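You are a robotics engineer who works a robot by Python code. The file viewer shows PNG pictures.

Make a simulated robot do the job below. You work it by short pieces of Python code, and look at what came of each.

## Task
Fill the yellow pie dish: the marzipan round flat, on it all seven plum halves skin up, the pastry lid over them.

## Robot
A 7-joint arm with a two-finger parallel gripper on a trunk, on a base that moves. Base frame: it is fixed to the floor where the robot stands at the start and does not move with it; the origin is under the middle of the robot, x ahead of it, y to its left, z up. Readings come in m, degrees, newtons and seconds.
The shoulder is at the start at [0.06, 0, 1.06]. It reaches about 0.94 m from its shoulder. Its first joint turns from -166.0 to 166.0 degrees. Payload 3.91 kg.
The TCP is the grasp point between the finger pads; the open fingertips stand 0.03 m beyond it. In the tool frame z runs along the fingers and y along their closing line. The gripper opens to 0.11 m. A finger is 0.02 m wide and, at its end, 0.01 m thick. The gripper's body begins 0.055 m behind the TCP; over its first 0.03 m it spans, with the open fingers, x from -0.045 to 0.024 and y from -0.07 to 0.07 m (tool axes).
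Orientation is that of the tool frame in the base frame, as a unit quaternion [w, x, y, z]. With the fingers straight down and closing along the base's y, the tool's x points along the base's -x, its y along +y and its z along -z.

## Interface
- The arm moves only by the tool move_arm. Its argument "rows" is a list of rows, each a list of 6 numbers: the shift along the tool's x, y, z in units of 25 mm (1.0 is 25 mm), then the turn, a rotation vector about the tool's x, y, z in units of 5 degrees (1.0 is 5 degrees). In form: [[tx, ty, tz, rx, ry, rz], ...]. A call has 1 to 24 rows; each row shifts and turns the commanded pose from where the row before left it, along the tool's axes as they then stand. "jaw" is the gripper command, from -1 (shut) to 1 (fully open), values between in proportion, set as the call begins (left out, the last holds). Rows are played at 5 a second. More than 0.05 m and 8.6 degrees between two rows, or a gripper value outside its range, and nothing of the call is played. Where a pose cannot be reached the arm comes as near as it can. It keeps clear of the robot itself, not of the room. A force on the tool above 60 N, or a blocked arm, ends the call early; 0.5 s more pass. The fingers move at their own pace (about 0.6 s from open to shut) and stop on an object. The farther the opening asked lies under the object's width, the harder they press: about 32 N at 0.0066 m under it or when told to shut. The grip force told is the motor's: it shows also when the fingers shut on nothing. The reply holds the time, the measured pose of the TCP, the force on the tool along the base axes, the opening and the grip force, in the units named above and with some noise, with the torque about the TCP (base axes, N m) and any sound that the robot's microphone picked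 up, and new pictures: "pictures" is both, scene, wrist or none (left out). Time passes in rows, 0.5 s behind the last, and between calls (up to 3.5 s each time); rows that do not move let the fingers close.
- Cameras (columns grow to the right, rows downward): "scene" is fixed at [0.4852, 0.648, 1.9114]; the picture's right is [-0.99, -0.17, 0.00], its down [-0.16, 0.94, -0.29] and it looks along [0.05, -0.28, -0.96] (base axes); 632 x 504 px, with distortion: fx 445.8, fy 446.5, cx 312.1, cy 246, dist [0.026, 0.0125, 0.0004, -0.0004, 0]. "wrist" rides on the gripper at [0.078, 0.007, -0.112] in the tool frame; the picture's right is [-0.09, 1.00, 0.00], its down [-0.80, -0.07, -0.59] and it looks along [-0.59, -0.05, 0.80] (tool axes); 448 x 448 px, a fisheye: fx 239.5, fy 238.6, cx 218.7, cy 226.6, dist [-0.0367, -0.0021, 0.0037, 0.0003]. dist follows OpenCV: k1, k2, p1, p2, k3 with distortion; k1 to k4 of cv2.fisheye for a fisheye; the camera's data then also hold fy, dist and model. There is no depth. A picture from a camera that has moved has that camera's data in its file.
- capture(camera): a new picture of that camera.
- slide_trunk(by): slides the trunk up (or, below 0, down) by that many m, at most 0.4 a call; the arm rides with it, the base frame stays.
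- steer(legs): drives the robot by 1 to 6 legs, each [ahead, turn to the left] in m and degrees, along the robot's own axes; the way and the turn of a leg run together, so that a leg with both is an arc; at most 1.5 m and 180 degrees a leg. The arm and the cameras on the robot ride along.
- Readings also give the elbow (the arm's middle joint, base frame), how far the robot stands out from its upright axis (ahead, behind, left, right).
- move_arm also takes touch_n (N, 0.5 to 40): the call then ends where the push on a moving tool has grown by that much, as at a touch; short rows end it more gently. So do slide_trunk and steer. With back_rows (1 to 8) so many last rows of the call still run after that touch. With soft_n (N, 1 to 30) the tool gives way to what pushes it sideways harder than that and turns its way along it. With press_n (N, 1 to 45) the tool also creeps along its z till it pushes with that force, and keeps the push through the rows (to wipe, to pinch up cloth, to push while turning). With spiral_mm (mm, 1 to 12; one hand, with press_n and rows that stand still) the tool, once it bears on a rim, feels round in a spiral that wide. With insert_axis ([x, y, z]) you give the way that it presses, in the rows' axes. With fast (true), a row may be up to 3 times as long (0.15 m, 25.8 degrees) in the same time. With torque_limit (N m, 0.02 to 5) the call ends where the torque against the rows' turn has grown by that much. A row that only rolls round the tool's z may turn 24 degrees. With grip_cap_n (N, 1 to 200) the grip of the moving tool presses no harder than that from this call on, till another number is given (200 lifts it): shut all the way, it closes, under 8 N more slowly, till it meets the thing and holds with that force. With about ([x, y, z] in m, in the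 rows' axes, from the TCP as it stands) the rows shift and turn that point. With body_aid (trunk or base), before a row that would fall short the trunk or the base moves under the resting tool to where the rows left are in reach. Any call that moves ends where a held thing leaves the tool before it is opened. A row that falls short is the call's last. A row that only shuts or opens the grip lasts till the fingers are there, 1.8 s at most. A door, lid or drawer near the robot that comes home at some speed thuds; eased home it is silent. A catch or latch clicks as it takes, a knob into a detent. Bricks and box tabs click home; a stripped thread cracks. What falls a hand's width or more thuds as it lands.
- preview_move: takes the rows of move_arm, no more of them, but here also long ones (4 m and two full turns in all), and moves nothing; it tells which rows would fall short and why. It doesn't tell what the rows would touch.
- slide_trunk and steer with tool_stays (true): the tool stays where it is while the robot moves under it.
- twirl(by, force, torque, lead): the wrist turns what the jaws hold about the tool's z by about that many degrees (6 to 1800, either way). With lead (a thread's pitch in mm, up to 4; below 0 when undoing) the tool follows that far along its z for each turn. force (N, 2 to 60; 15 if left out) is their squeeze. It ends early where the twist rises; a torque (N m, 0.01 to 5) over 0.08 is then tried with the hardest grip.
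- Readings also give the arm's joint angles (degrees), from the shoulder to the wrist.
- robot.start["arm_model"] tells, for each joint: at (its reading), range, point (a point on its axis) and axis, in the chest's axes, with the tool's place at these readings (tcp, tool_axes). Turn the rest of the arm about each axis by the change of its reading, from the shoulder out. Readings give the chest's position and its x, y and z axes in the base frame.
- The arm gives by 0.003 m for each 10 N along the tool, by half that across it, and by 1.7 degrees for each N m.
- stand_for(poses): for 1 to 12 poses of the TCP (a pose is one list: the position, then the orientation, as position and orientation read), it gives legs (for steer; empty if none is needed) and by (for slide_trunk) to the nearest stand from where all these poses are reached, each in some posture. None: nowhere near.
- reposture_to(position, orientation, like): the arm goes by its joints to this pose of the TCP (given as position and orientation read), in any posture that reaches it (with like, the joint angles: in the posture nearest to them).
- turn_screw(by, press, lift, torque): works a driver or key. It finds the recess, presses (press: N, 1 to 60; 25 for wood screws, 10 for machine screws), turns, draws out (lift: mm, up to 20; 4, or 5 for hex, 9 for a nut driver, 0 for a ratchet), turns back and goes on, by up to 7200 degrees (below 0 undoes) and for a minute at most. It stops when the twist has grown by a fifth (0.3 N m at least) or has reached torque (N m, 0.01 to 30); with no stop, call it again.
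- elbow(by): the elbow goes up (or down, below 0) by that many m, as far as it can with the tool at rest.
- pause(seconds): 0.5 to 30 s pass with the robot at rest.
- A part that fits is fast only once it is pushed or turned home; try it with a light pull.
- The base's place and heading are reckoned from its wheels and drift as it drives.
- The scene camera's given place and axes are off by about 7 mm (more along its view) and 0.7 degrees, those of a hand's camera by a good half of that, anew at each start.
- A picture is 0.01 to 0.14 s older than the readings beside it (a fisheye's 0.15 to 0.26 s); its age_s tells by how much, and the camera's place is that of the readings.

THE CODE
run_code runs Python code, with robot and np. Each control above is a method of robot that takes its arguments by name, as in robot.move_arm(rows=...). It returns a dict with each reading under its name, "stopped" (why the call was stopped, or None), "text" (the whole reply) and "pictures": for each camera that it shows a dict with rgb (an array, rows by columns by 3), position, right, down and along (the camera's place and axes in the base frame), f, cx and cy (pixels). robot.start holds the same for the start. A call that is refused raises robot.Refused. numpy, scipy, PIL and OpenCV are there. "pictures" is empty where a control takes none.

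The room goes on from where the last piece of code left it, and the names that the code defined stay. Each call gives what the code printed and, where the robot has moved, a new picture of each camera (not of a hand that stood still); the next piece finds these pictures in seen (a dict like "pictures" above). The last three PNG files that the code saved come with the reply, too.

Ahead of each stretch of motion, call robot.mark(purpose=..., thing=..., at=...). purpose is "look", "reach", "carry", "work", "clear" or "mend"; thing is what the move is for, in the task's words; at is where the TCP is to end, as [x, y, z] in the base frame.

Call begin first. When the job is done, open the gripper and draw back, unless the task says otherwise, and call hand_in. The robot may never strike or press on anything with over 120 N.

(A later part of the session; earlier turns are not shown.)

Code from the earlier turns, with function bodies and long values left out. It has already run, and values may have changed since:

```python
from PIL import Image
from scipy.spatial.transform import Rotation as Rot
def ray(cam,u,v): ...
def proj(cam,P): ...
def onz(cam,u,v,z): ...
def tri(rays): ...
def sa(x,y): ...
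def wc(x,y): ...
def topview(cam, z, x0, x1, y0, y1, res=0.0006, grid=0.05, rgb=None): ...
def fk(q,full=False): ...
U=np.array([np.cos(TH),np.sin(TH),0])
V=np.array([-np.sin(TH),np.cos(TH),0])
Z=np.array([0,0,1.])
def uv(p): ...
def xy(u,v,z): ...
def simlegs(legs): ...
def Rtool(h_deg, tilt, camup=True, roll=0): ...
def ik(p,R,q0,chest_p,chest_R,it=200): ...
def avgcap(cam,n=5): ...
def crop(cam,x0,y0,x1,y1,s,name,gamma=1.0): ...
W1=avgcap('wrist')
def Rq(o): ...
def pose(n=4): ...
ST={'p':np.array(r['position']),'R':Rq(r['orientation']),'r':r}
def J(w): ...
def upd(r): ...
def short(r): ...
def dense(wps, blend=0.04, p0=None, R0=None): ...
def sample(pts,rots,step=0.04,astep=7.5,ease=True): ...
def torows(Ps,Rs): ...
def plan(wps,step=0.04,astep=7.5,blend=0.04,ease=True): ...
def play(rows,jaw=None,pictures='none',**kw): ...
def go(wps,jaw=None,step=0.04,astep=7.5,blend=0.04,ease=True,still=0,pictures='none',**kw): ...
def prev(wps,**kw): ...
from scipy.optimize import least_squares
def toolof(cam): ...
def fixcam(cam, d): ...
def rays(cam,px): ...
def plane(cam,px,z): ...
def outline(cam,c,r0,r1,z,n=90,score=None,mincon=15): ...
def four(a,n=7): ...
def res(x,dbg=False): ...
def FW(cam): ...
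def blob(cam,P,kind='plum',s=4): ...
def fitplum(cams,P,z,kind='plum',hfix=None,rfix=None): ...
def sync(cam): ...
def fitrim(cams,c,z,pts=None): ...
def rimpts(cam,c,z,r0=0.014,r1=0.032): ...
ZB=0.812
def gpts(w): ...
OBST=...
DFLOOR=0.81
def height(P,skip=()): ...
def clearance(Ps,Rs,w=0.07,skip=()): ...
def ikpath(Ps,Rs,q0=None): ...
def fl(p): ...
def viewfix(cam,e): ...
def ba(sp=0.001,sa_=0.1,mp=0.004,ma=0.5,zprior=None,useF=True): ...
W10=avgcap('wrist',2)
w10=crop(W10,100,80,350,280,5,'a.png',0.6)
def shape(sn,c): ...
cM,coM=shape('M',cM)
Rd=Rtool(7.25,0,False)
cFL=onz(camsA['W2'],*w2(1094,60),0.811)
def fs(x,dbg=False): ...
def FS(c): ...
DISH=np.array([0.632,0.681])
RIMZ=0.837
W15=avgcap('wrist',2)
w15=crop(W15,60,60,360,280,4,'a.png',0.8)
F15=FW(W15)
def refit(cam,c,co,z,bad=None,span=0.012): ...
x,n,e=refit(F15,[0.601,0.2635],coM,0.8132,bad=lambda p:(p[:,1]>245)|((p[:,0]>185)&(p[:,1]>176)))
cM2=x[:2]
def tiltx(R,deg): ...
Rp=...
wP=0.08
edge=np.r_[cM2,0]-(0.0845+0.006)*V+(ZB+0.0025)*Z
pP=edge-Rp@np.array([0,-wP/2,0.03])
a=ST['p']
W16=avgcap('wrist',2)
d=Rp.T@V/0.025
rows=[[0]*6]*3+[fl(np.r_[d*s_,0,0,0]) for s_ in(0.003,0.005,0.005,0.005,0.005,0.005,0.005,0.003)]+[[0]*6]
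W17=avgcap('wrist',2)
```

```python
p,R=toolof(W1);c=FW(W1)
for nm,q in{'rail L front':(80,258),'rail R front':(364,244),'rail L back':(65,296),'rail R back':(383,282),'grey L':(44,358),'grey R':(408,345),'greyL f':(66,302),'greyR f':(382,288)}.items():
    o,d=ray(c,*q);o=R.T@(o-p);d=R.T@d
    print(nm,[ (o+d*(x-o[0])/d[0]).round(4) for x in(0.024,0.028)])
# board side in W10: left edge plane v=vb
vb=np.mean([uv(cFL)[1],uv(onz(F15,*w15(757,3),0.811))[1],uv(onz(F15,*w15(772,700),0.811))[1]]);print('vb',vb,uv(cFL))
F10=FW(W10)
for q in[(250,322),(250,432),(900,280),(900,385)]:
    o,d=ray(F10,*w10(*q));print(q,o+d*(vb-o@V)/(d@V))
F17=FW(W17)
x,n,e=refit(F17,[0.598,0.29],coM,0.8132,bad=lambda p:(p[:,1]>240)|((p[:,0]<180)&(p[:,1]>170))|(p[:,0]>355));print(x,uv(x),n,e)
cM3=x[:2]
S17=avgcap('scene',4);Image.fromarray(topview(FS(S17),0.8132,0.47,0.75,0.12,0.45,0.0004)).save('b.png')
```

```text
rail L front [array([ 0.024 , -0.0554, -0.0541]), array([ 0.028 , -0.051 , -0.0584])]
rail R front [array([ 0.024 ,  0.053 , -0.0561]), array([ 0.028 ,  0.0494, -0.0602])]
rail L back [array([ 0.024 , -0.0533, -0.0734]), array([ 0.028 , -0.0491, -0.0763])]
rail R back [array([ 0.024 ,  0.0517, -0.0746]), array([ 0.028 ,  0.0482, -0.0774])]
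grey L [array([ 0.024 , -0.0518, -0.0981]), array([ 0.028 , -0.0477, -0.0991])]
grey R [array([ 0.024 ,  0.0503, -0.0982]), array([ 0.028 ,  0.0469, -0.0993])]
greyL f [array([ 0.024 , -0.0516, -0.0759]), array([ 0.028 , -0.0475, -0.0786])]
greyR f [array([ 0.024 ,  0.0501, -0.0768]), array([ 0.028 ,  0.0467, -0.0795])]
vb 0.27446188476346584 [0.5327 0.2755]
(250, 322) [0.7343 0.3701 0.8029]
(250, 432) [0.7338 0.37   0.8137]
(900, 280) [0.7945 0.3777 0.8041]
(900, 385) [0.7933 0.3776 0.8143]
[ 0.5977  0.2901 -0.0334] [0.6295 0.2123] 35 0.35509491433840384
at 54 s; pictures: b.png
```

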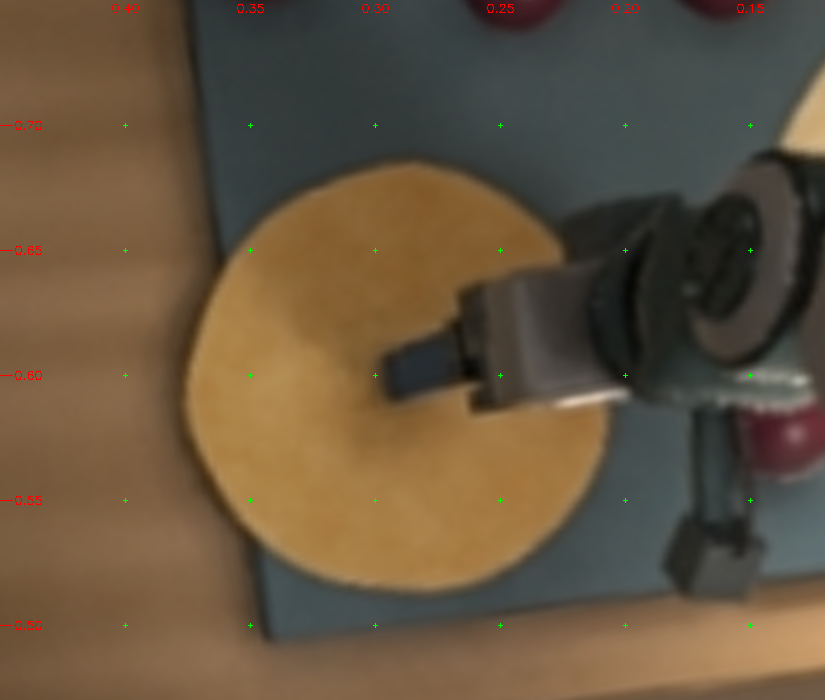

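```python
ZT=0.802
def gpts(w):
    P=[[sx*.01,sy*y,0.03] for sx in(-1,1) for sy in(-1,1) for y in(w/2,w/2+.01)];N=['tip']*8
    for sx in(-1,1):
        for sy in(-1,1):
            for z in(0.003,-0.025,-0.05): P.append([sx*.011,sy*(w/2+.015),z]);N.append('tip')
    for y in np.linspace(-.056,.056,7):
        for x,z in((-.025,-.055),(.024,-.055),(-.025,-.11),(.025,-.11)): P.append([x,y,z]);N.append('body')
    for y in(-.02,.02):
        for z in(-.055,-.11): P.append([-.045,y,z]);N.append('body')
    for a in np.linspace(0,2*np.pi,12,endpoint=False):
        for rr,z in((.043,-.125),(.05,-.16),(.065,-.205)): P.append([rr*np.cos(a),rr*np.sin(a),z]);N.append('body')
    for y in(-.012,.022):
        for x,z in((.0876,-.105),(.10,-.1226),(.068,-.119)): P.append([x,y,z]);N.append('cam')
    return np.array(P),np.array(N)
def height(P,skip=()):
    u=P@U;v=P@V;h=np.where(u>0.485,ZT,0.)
    h=np.where((u>0.529)&(u<0.92)&(v>-0.18)&(v<0.276),ZB,h)
    d=np.hypot(P[:,0]-DISH[0],P[:,1]-DISH[1]);h=np.where(d<0.128,np.interp(d,[0.091,0.106],[DFLOOR,RIMZ]),h)
    for k,c in OBST.items():
        if k not in skip: h=np.where(np.hypot(P[:,0]-c[0],P[:,1]-c[1])<0.025,np.maximum(h,0.834),h)
    return np.where(u>0.955,2.,h)
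BETA=58;wS=0.04
Rs_=tiltx(Rd,BETA);At=np.array([0,wS/2,0.03])
uS=0.632
A0=xy(uS,0.275+0.037,ZT+0.0085+0.005);pS=A0-Rs_@At
a=ST['p']
w=[(a+0.035*Z-0.003*V,Rp),(xy(uS,0.27,0.895),tiltx(Rd,30)),(pS+0.03*Z,tiltx(Rd,54)),(pS,Rs_)]
Ps,Rs=sample(*dense(w,0.02),0.03);print(len(Ps),clearance(Ps[2:],Rs[2:],wS));ikpath(Ps,Rs)
robot.mark(purpose='reach',thing='marzipan round, its overhanging edge',at=fl(pS-0.03*V-0.004*Z))
rows=torows(Ps,Rs)
r=play(rows[:2])
r=play(rows[2:]+[[0]*6],jaw=J(wS))
W18=avgcap('wrist',2);w18=crop(W18,100,80,350,280,5,'a.png',0.8);print(toolof(W18)[0],pS)
```

```text
12 {'tip': (0.005, 9), 'body': (0.028, 9), 'cam': (0.0833, 9)}
ik err 0.0 min [-48.  26. -22. 110. -34.  24. -13.] max [ 25.  53.  10. 127.  -1.  59.  60.] end [-48.  53. -22. 110. -34.  59.  60.]
t 55.0 p [0.6022, 0.2527, 0.8823] F [-0.6, -0.8, 0.4] T [0.04, -0.01, -0.02] w 0.0803 gf 0.1 q [20.4, 27.0, 7.4, 126.2, -2.8, 27.0, -9.3] stop None
   > joints allow a turn about the tool's z of: [240.0, -220.0]
t 57.6 p [0.5846, 0.4049, 0.8473] F [-0.2, -0.5, -0.7] T [0.01, 0.0, 0.0] w 0.0415 gf 0.1 q [-48.6, 53.0, -22.2, 110.7, -34.5, 59.2, 60.5] stop None
   > joints allow a turn about the tool's z of: [190.0, -260.0]
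[0.5851 0.4047 0.8455] [0.5857 0.404  0.8484]
at 58 s; pictures: scene, wrist, a.png
```

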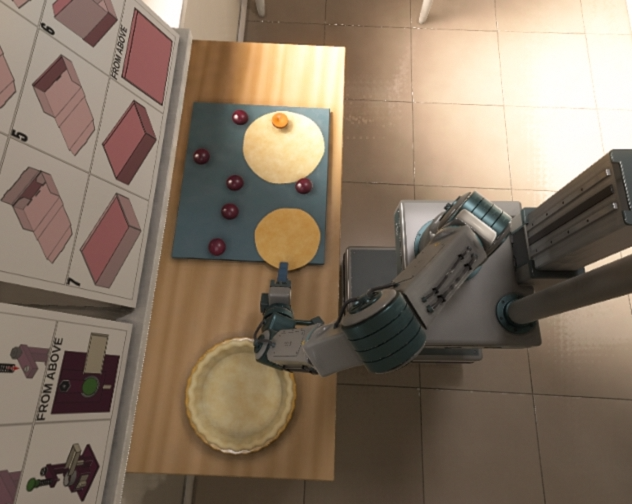

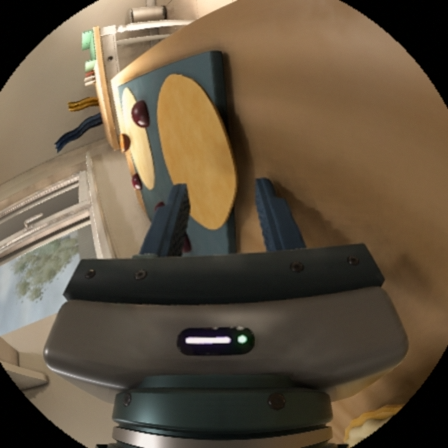

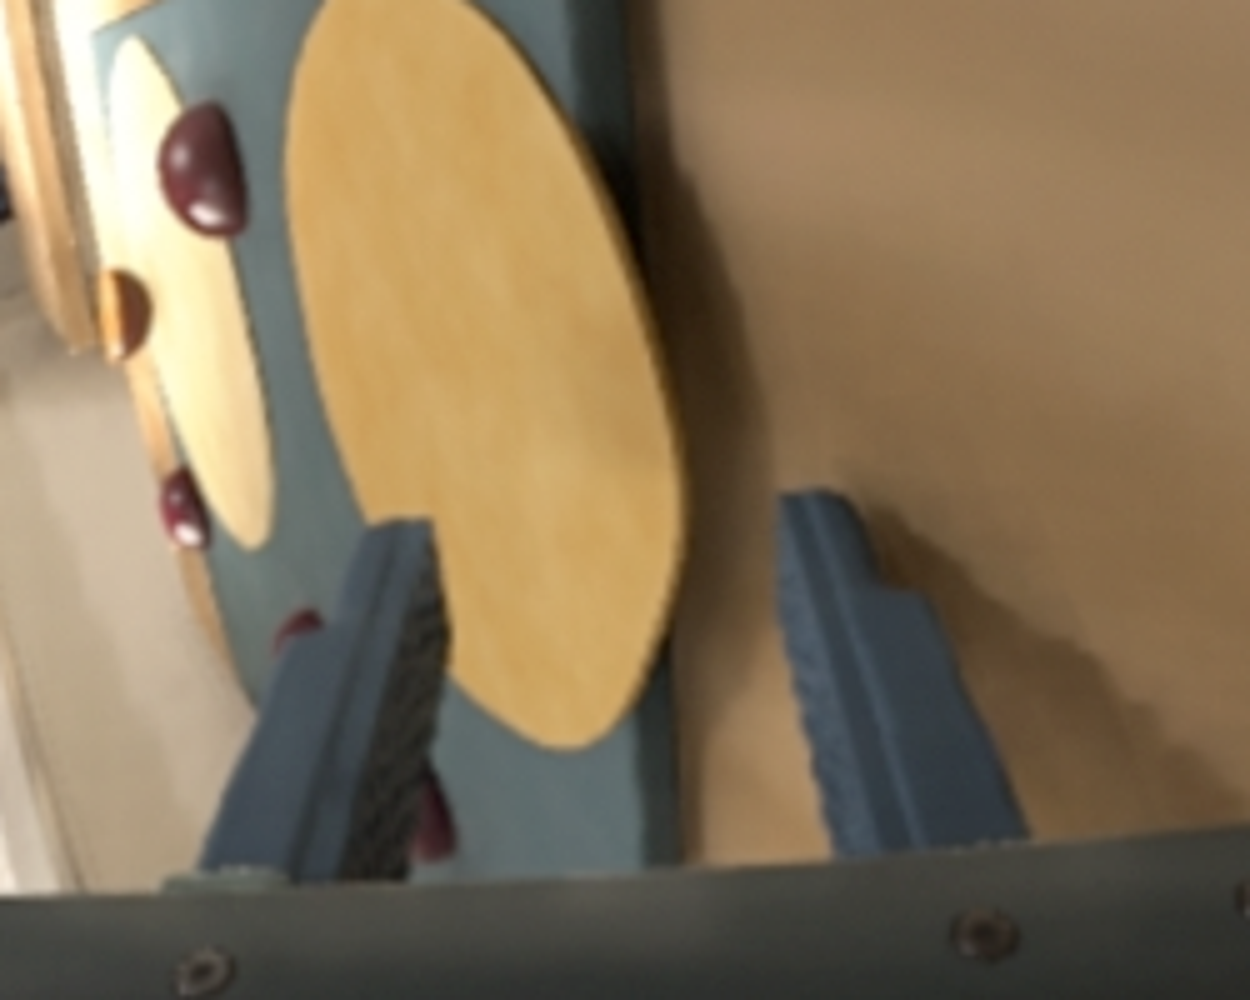

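```python
F18=FW(W18)
def uvz(P): return np.r_[uv(P),P[2]]
for q in[(572,10),(630,10),(638,800),(680,800)]:
    o,d=ray(F18,*w18(*q));print('board',q,uvz(o+d*(0.2745-o@V)/(d@V)))
for q in[(680,450),(684,500),(680,550)]:
    o,d=ray(F18,*w18(*q));print('edge',q,uvz(o+d*(0.298-o@V)/(d@V)))
p,R=toolof(W18);print('A',uvz(p+R@At))
dn=ST['R'].T@(-Z)
r=play([fl(np.r_[dn*0.001/0.025,0,0,0])]*10,touch_n=2)
W19=avgcap('wrist',2);w19=crop(W19,100,80,350,280,5,'a.png',0.8);p,R=toolof(W19);print('A',uvz(p+R@At),uvz(ST['p']+ST['R']@At))
```

```text
board (572, 10) [0.5577 0.2745 0.8115]
board (630, 10) [0.5585 0.2745 0.8018]
board (638, 800) [0.7003 0.2745 0.812 ]
board (680, 800) [0.7053 0.2745 0.8024]
edge (680, 450) [0.6196 0.298  0.8145]
edge (684, 500) [0.6275 0.298  0.8143]
edge (680, 550) [0.6353 0.298  0.8155]
A [0.6316 0.3127 0.8127]
t 59.6 p [0.5857, 0.4054, 0.843] F [-0.3, -0.5, 0.7] T [0.02, -0.01, -0.01] w 0.0402 gf 0.1 q [-48.5, 53.7, -22.2, 110.3, -34.5, 59.1, 60.6] stop stopped in row 7: the force on the tool changed by as much as was asked; the commanded pose now lies on the row's line, as far along as the tool got
   > joints allow a turn about the tool's z of: [190.0, -260.0]
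   > stopped in row 7: the force on the tool changed by as much as was asked; the commanded pose now lies on the row's line, as far along as the tool got
A [0.6331 0.3114 0.8095] [0.6322 0.3133 0.8102]
at 60 s; pictures: scene, wrist, a.png
```

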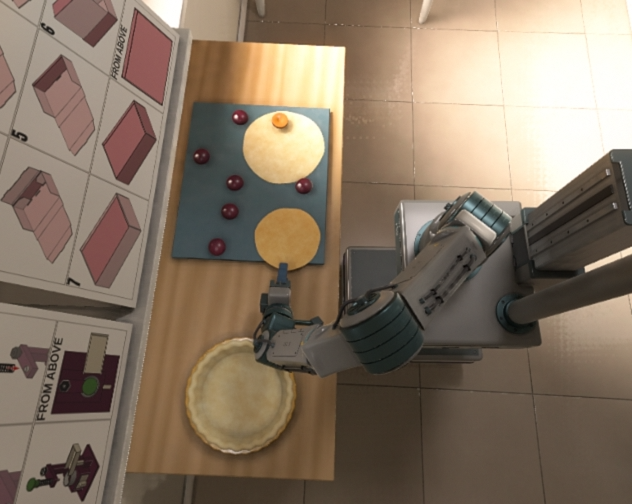

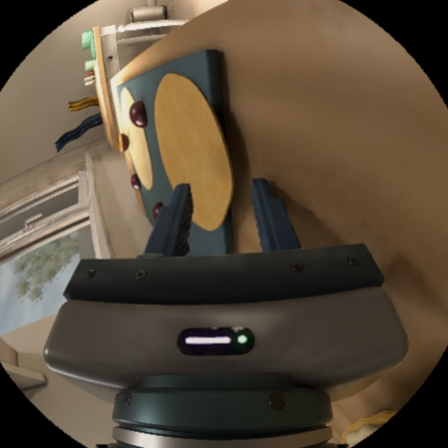

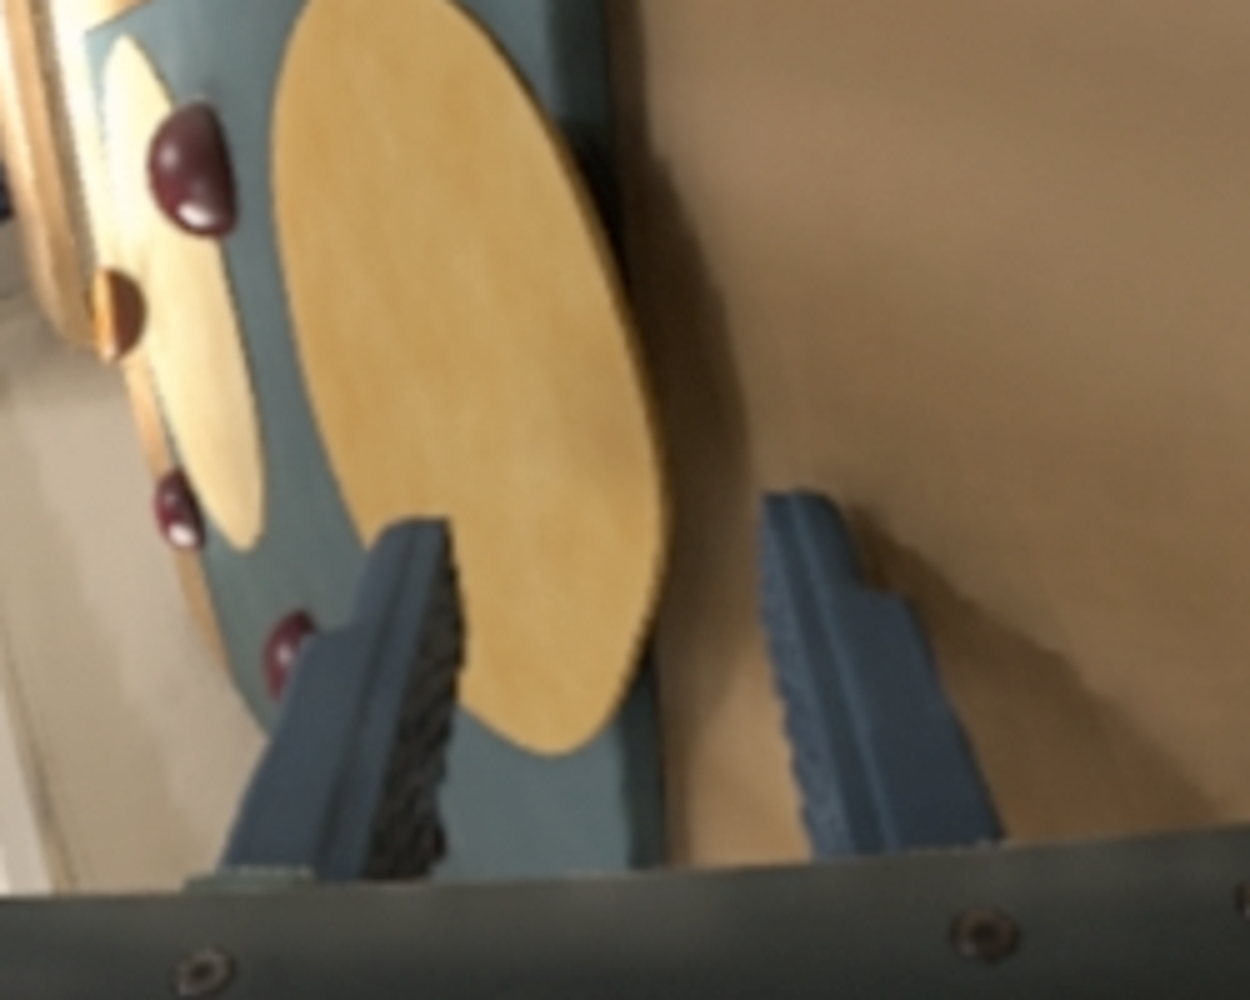

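```python
d=ST['R'].T@(-V+0.01*Z)/0.025
r=play([fl(np.r_[d*0.004,0,0,0])]*8,touch_n=5)
W20=avgcap('wrist',2);w20=crop(W20,100,80,350,280,5,'a.png',0.8);p,R=toolof(W20);print('A',uvz(p+R@At),uvz(ST['p']+ST['R']@At))
S20=avgcap('scene',4);Image.fromarray(topview(FS(S20),0.8132,0.47,0.75,0.12,0.45,0.0004)).save('b.png')
```

```text
t 61.6 p [0.5893, 0.3716, 0.8433] F [-0.6, -0.3, 0.3] T [0.0, -0.01, -0.02] w 0.0402 gf 0.0 q [-46.9, 53.3, -24.1, 113.5, -36.8, 55.1, 60.8] stop None
   > joints allow a turn about the tool's z of: [190.0, -260.0]
A [0.6326 0.2798 0.8081] [0.6316 0.2793 0.8105]
at 62 s; pictures: scene, wrist, a.png, b.png
```

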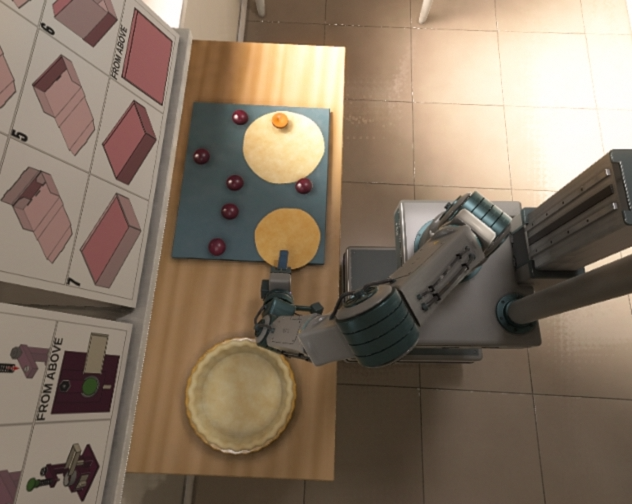

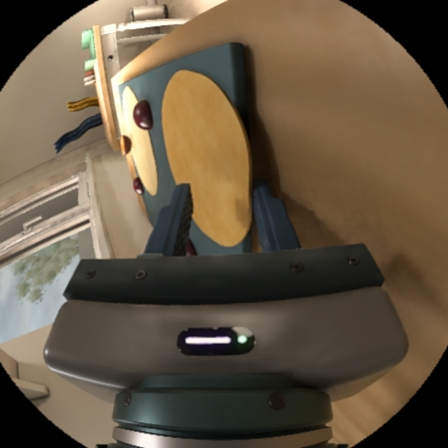

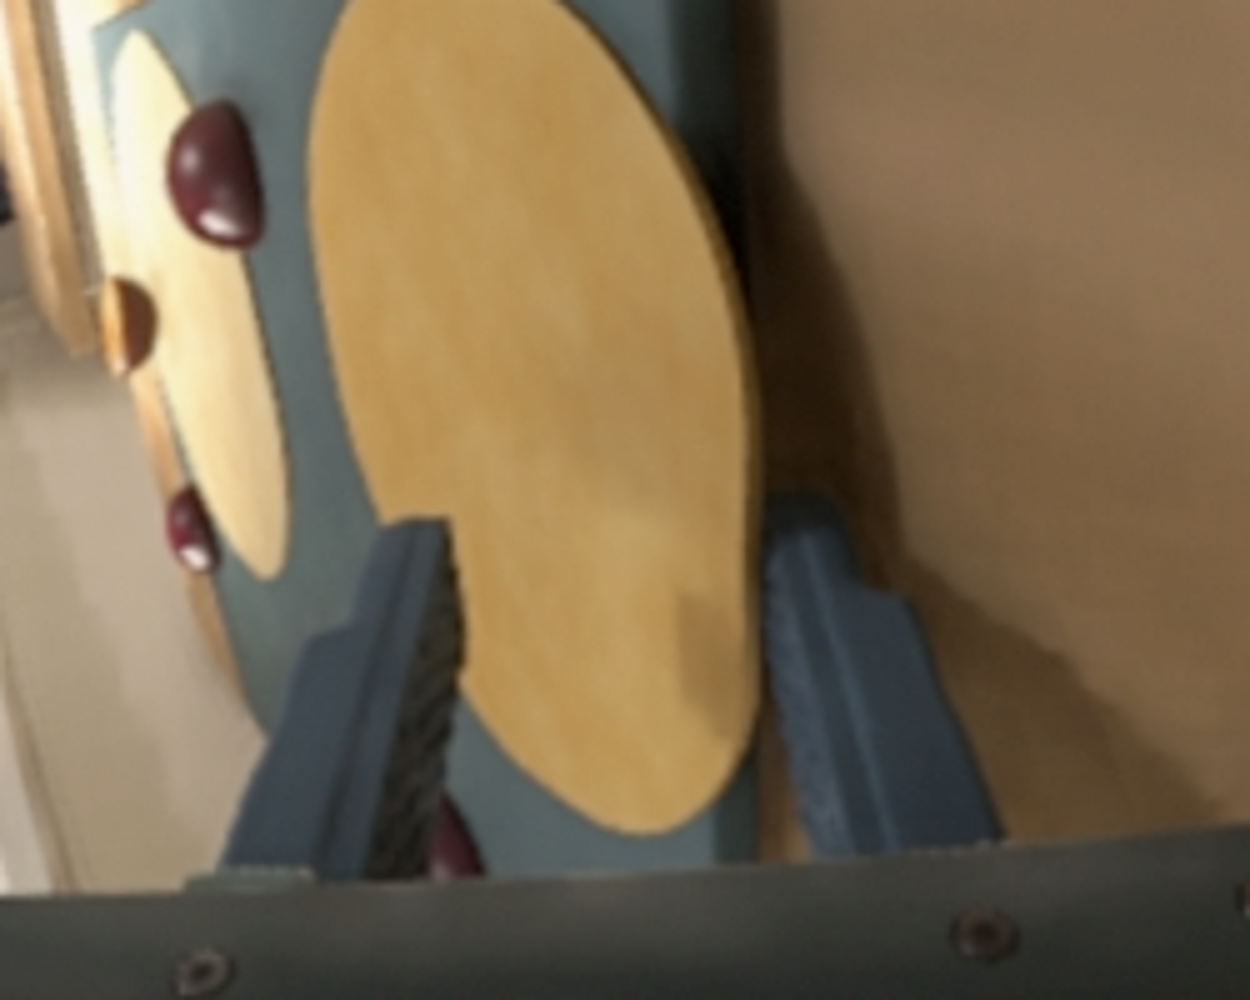

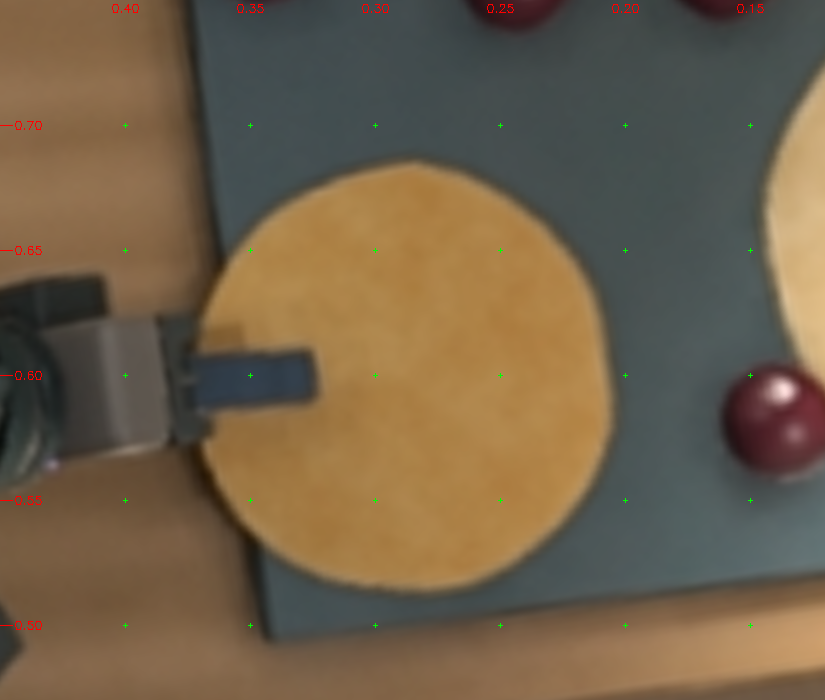

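```python
robot.mark(purpose='carry',thing='marzipan round',at=fl(np.r_[DISH,0.85]+0.085*V))
r=play([[0]*6]*6,jaw=J(0.0007),grip_cap_n=10)
W21=avgcap('wrist',2);w21=crop(W21,100,80,350,280,5,'a.png',0.8)
S21=avgcap('scene',4);Image.fromarray(topview(FS(S21),0.8132,0.47,0.75,0.12,0.45,0.0004)).save('b.png')
```

```text
t 65.2 p [0.589, 0.3715, 0.8434] F [-0.5, -1.0, -0.3] T [0.01, -0.02, 0.0] w 0.0018 gf 10.2 q [-46.8, 53.1, -24.1, 113.7, -36.8, 54.9, 60.7] stop None
   > mean force: [-0.12, -0.01, 0.08]
   > joints allow a turn about the tool's z of: [190.0, -260.0]
at 65 s; pictures: scene, wrist, a.png, b.png
```

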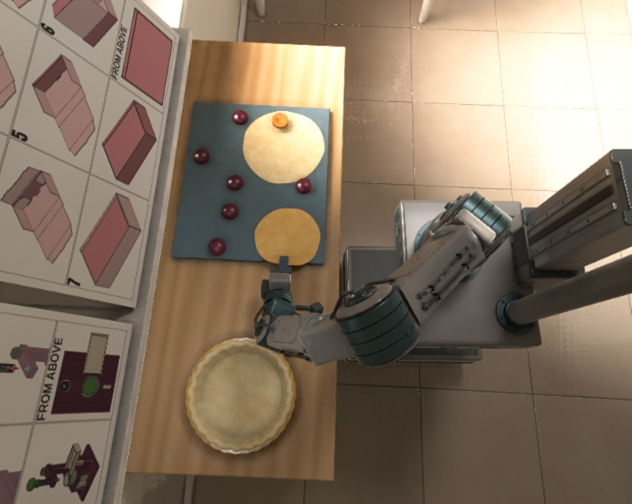

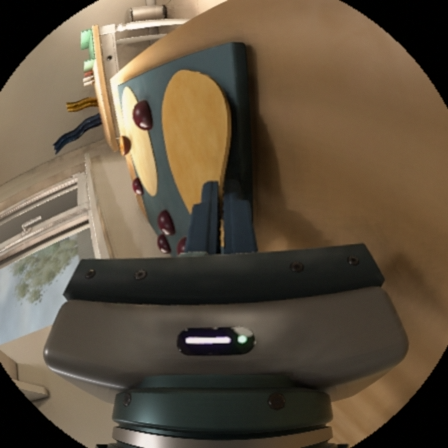

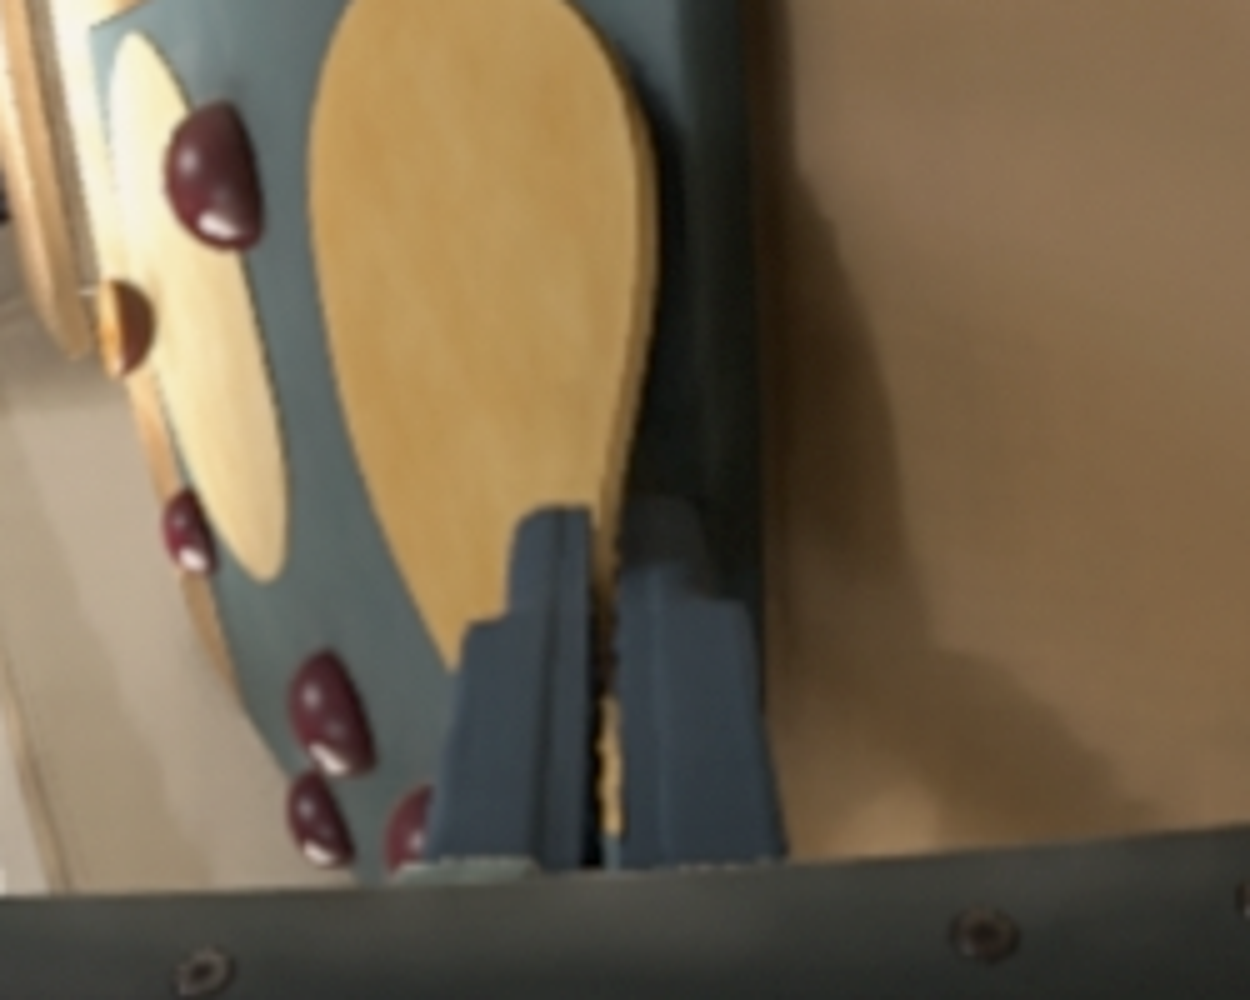

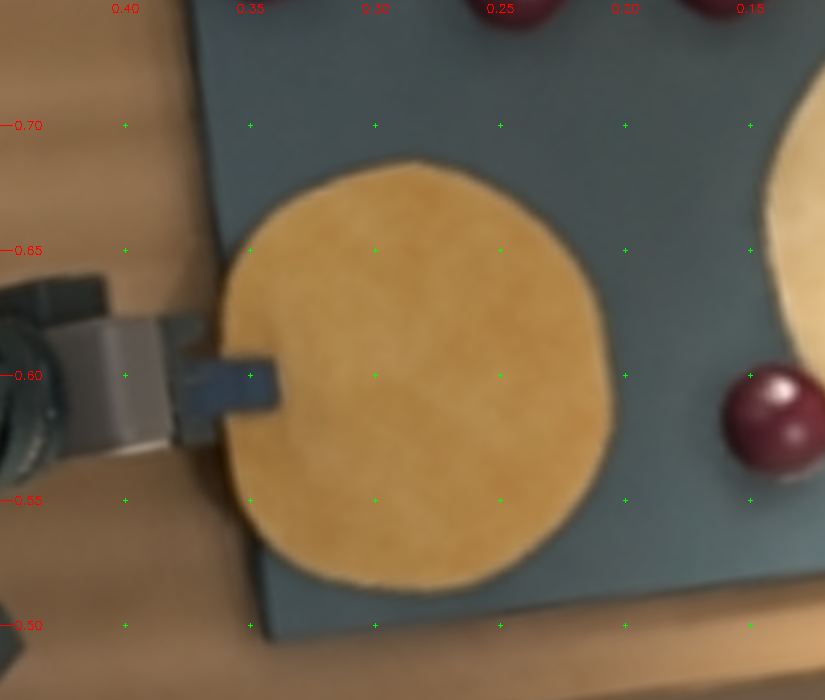

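```python
uvD=uv(DISH);print(uvD)
TIP=np.array([0,0,0.03])
def tipw(u,v,z,b):
    R=tiltx(Rd,b);return (xy(u,v,z)-R@TIP,R)
print(uvz(ST['p']+ST['R']@TIP))
w=[tipw(0.632,0.262,0.90,50),tipw(0.645,0.30,0.995,42),tipw(uvD[0]+0.002,0.56,0.998,42)]
Ps,Rs=sample(*dense(w,0.05),0.025);print(len(Ps));ikpath(Ps,Rs)
r=play(torows(Ps,Rs)+[[0]*6])
W22=avgcap('wrist',2);w22=crop(W22,0,0,448,300,3,'a.png',0.8)
S22=avgcap('scene',3);s22=crop(S22,160,280,350,480,5,'b.png',0.8)
```

```text
[0.7129 0.5958]
[0.6312 0.2688 0.8275]
20
ik err 0.0 min [-49.  27. -25.  57. -37.  55.  41.] max [-44.  54. -15. 118. -19.  98.  61.] end [-49.  54. -15.  57. -19.  98.  41.]
t 69.7 p [0.6374, 0.6693, 1.02] F [-0.1, -0.9, -0.2] T [-0.02, -0.04, -0.02] w 0.0022 gf 10.3 q [-49.1, 54.4, -14.5, 55.8, -19.4, 98.8, 41.6] stop None
   > joints allow a turn about the tool's z of: [160.0, -230.0]
at 73 s; pictures: scene, wrist, a.png, b.png
```

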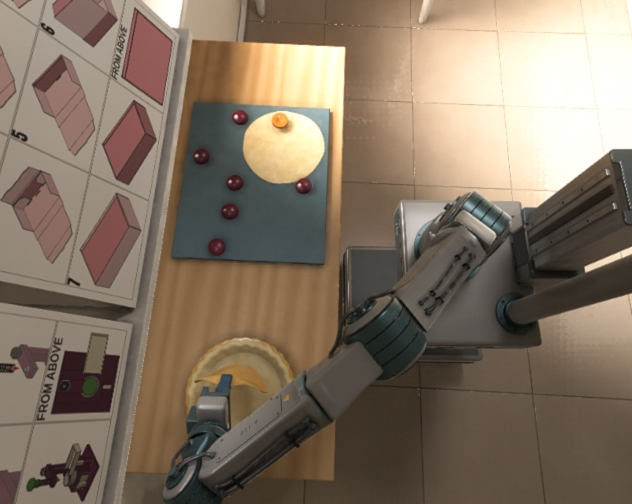

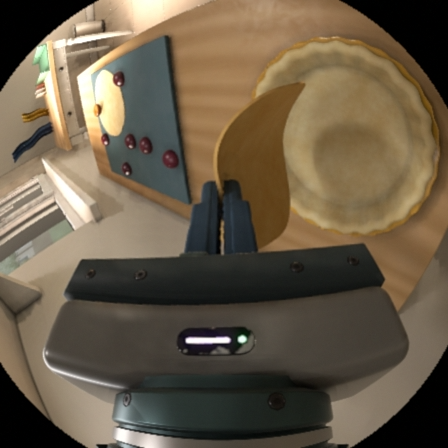

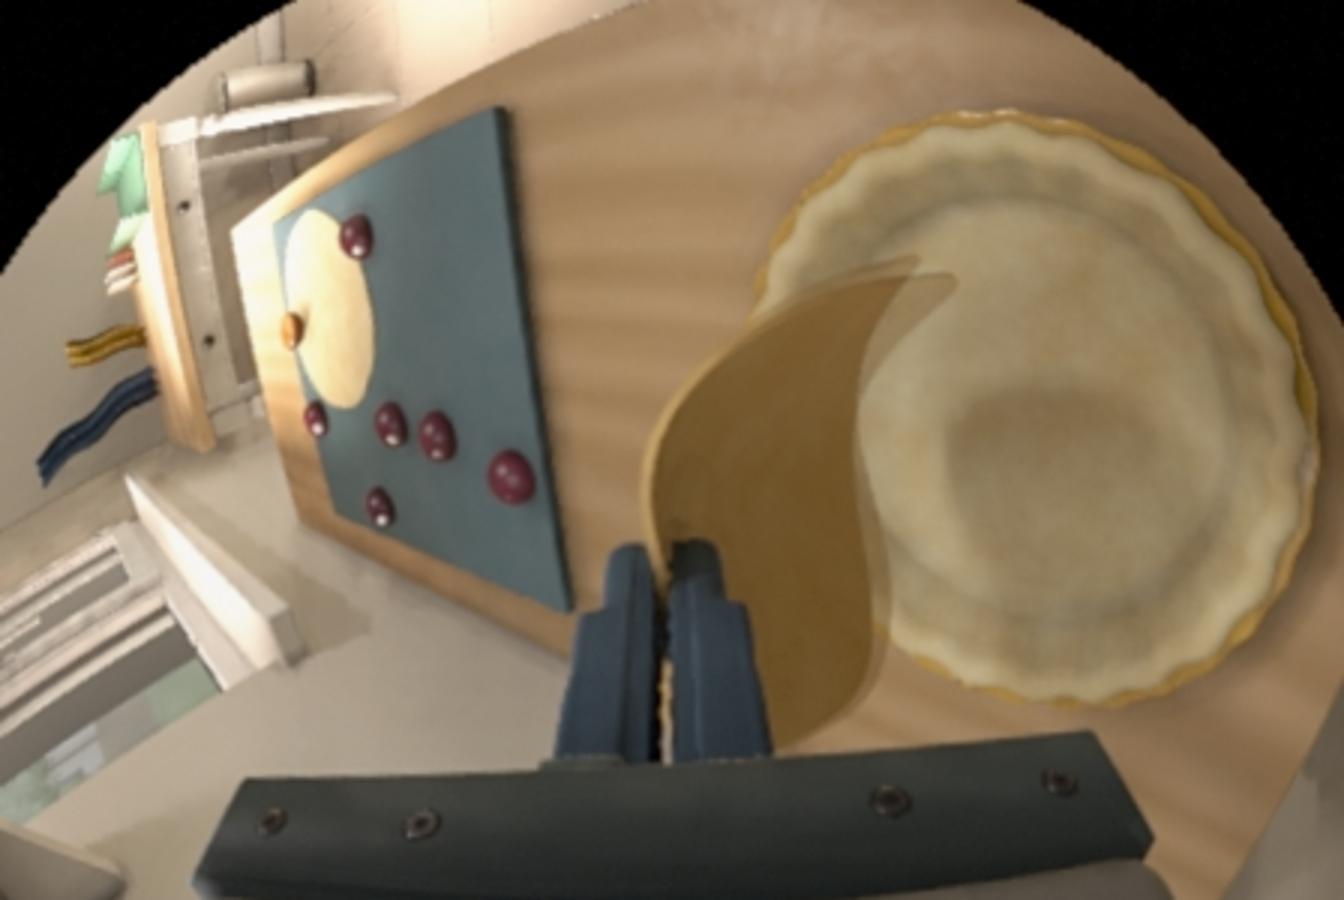

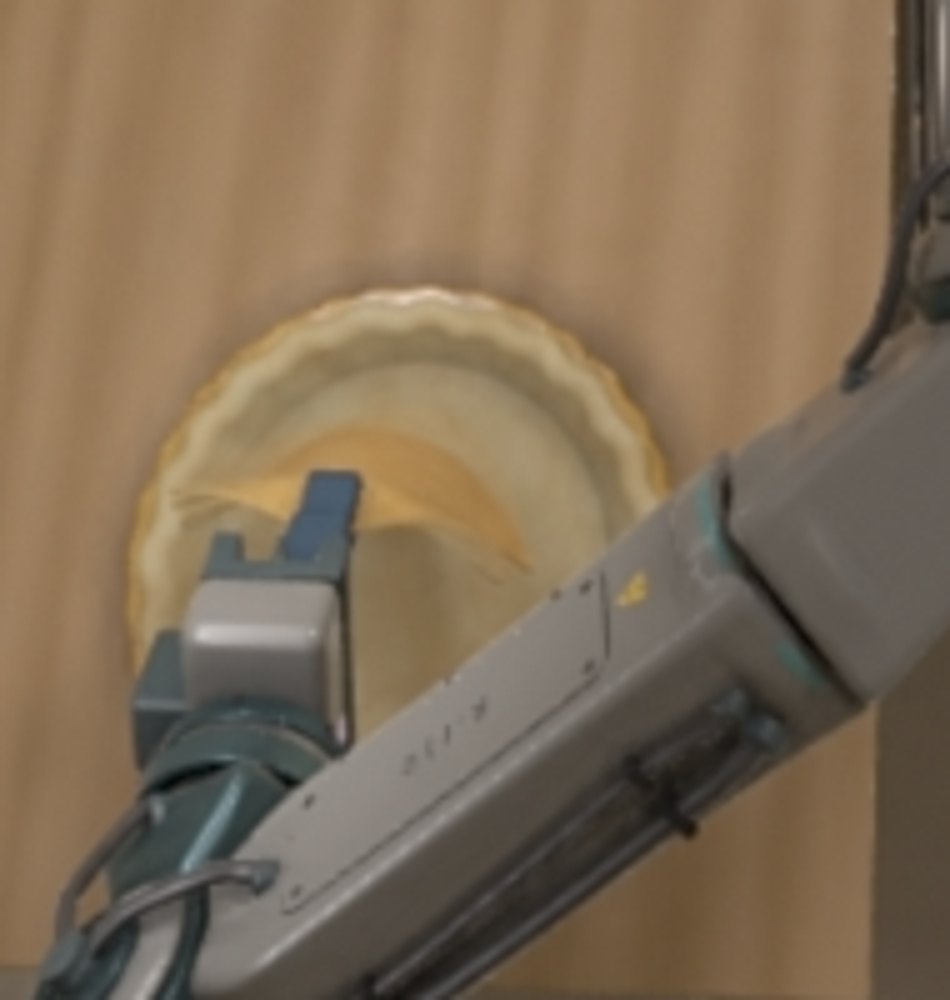

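```python
W22=avgcap('wrist',3);w22=crop(W22,180,20,448,270,5,'a.png',0.8)
S22=avgcap('scene',3);s22=crop(S22,160,280,350,480,5,'b.png',0.8)
F22=FW(W22)
Image.fromarray(np.hstack([topview(F22,0.835,0.48,0.80,0.52,0.84,0.0005),topview(F22,0.809,0.48,0.80,0.52,0.84,0.0005)])).save('c.png')
print(uvz(ST['p']+ST['R']@TIP))
```

```text
[0.7167 0.5635 0.9977]
at 77 s; pictures: a.png, b.png, c.png
```

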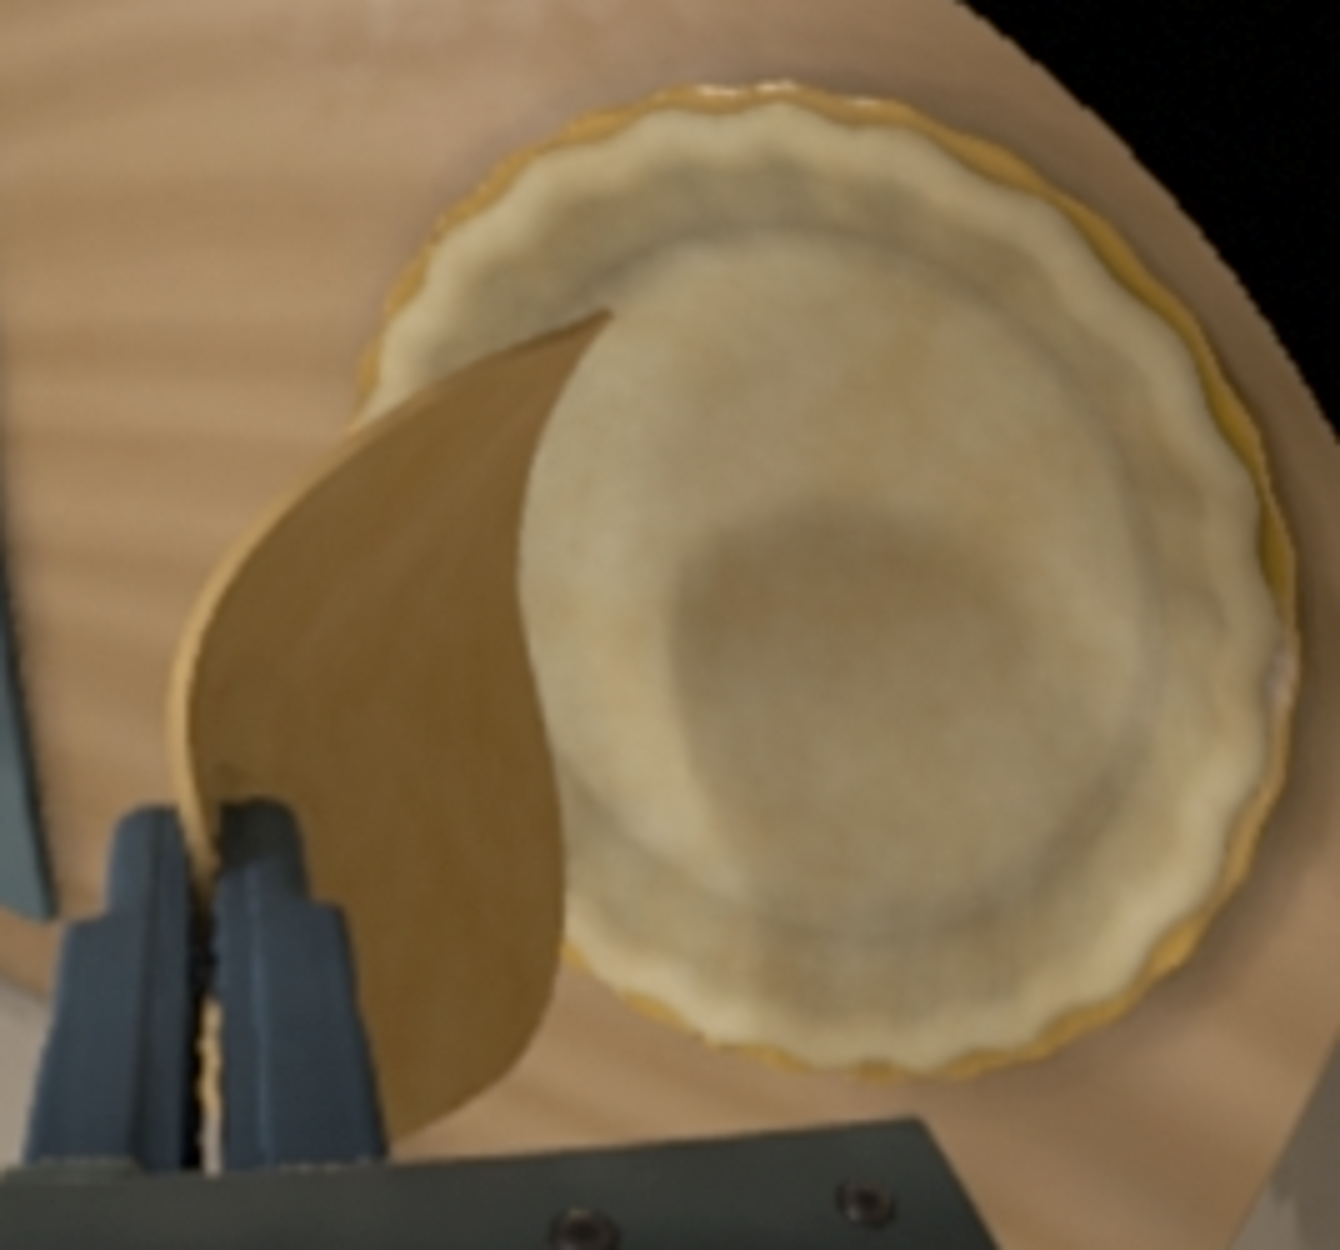

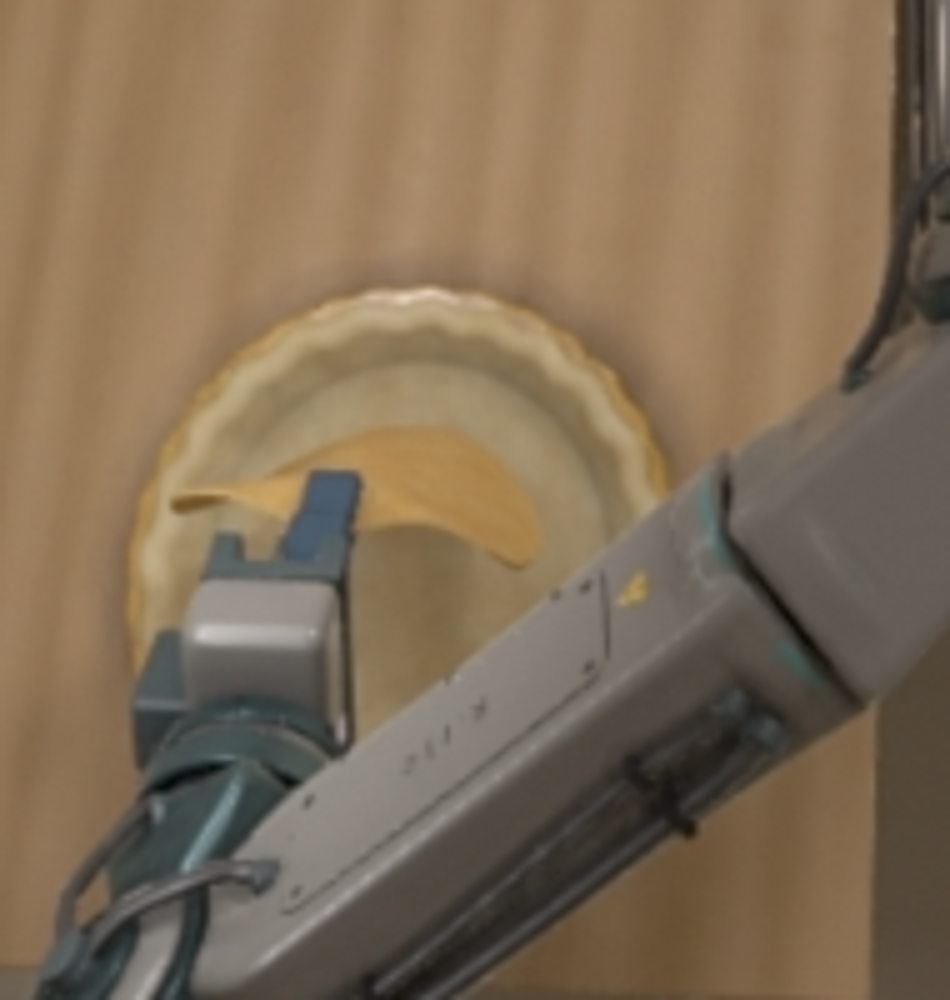

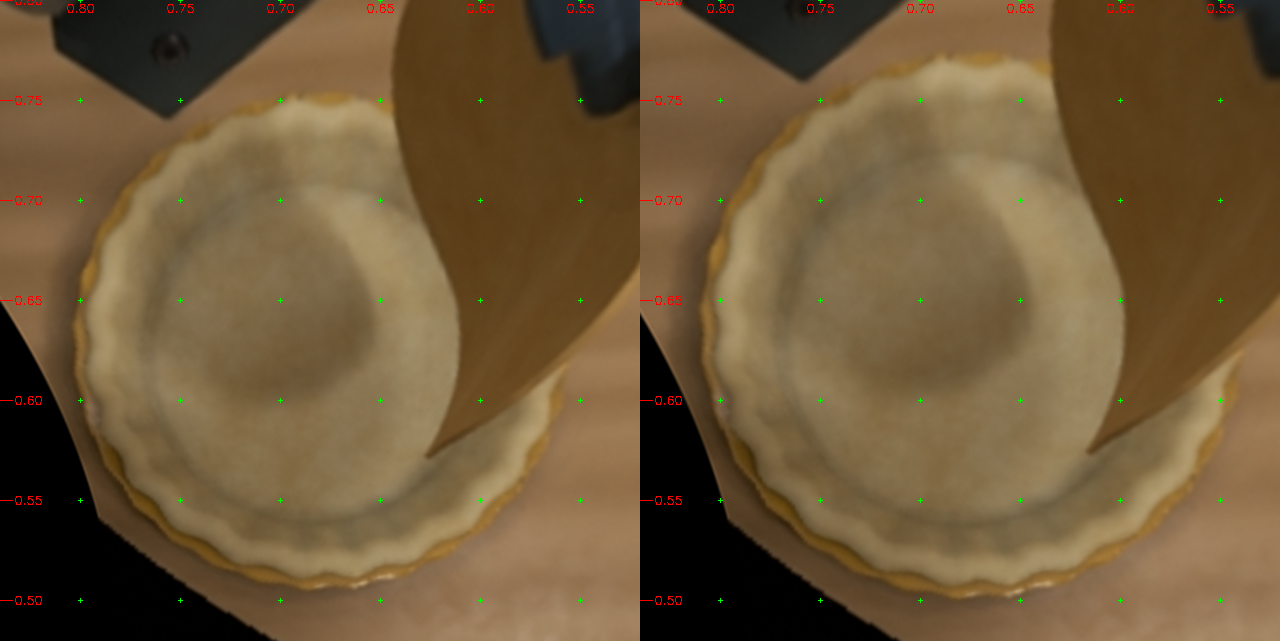

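```python
print('bottom',uvz(onz(FS(S22),*s22(430,428),0.853)))
DISH=np.array([0.631,0.678]);DFLOOR=0.811;D3=np.r_[DISH,0]
def layw(s,z,b,psi,side=0):
    Ry=Rot.from_euler('z',psi,degrees=True).as_matrix();R=Ry@tiltx(Rd,b)
    return (D3+s*(Ry@V)+side*(Ry@U)+z*Z-R@TIP,R)
psi=25
w=[layw(-0.062,0.968,42,psi,.002),layw(-0.058,0.952,43,psi,.002),layw(-0.040,0.936,45,psi,.002),layw(-0.013,0.913,47,psi,.002),layw(0.013,0.887,47,psi,.002),layw(0.037,0.858,45,psi,.002),layw(0.053,0.832,42,psi,.002)]
Ps,Rs=sample(*dense(w,0.01),0.011,4.5);print(len(Ps),clearance(Ps,Rs,0.016));ikpath(Ps,Rs)
rows=torows(Ps,Rs);print(robot.preview_move(rows=rows)['text'])
```

```text
bottom [0.7042 0.5353 0.853 ]
24 {'tip': (0.009, 23), 'body': (0.0457, 23), 'cam': (0.1156, 23)}
ik err 0.0 min [-57.  47. -15.  55. -32.  74.  31.] max [-49.  65. -10.  77. -19.  99.  41.] end [-57.  65. -10.  62. -28.  76.  41.]
every row is in reach
at 77 s; pictures: scene, wrist
```

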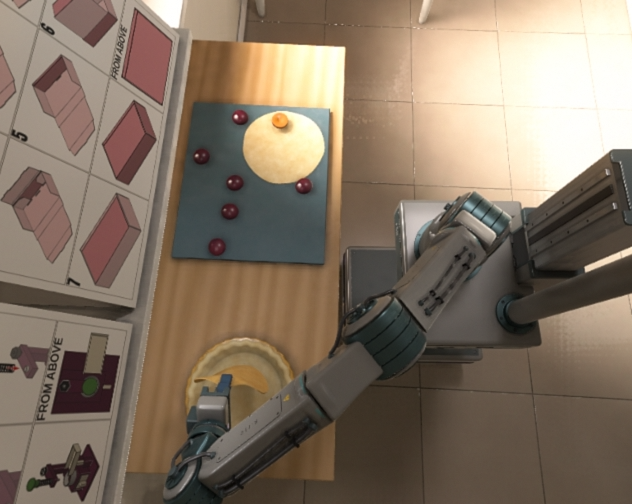

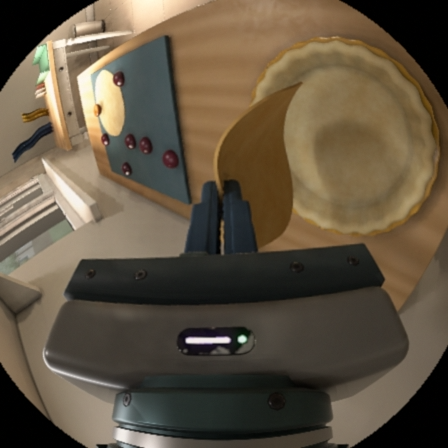

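```python
print([ (i,uvz(p+R@TIP).round(3).tolist()) for i,(p,R) in enumerate(zip(Ps,Rs)) if i in(6,8,10,12,14)])
r=play(rows[:14])
W23=robot.capture(camera='wrist')['pictures']['wrist'];w23=crop(W23,120,0,448,270,4,'a.png',0.8)
S23=robot.capture(camera='scene')['pictures']['scene'];s23=crop(S23,160,300,350,480,5,'b.png',0.8)
```

```text
[(6, [0.738, 0.54, 0.968]), (8, [0.736, 0.545, 0.949]), (10, [0.73, 0.559, 0.935]), (12, [0.723, 0.574, 0.921]), (14, [0.716, 0.588, 0.906])]
t 80.5 p [0.623, 0.6899, 0.9281] F [-1.0, -1.0, -1.3] T [0.02, 0.02, -0.05] w 0.0017 gf 10.1 q [-56.2, 55.9, -13.6, 71.5, -31.9, 77.1, 37.9] stop None
   > joints allow a turn about the tool's z of: [180.0, -220.0]
at 81 s; pictures: scene, wrist, a.png, b.png
```

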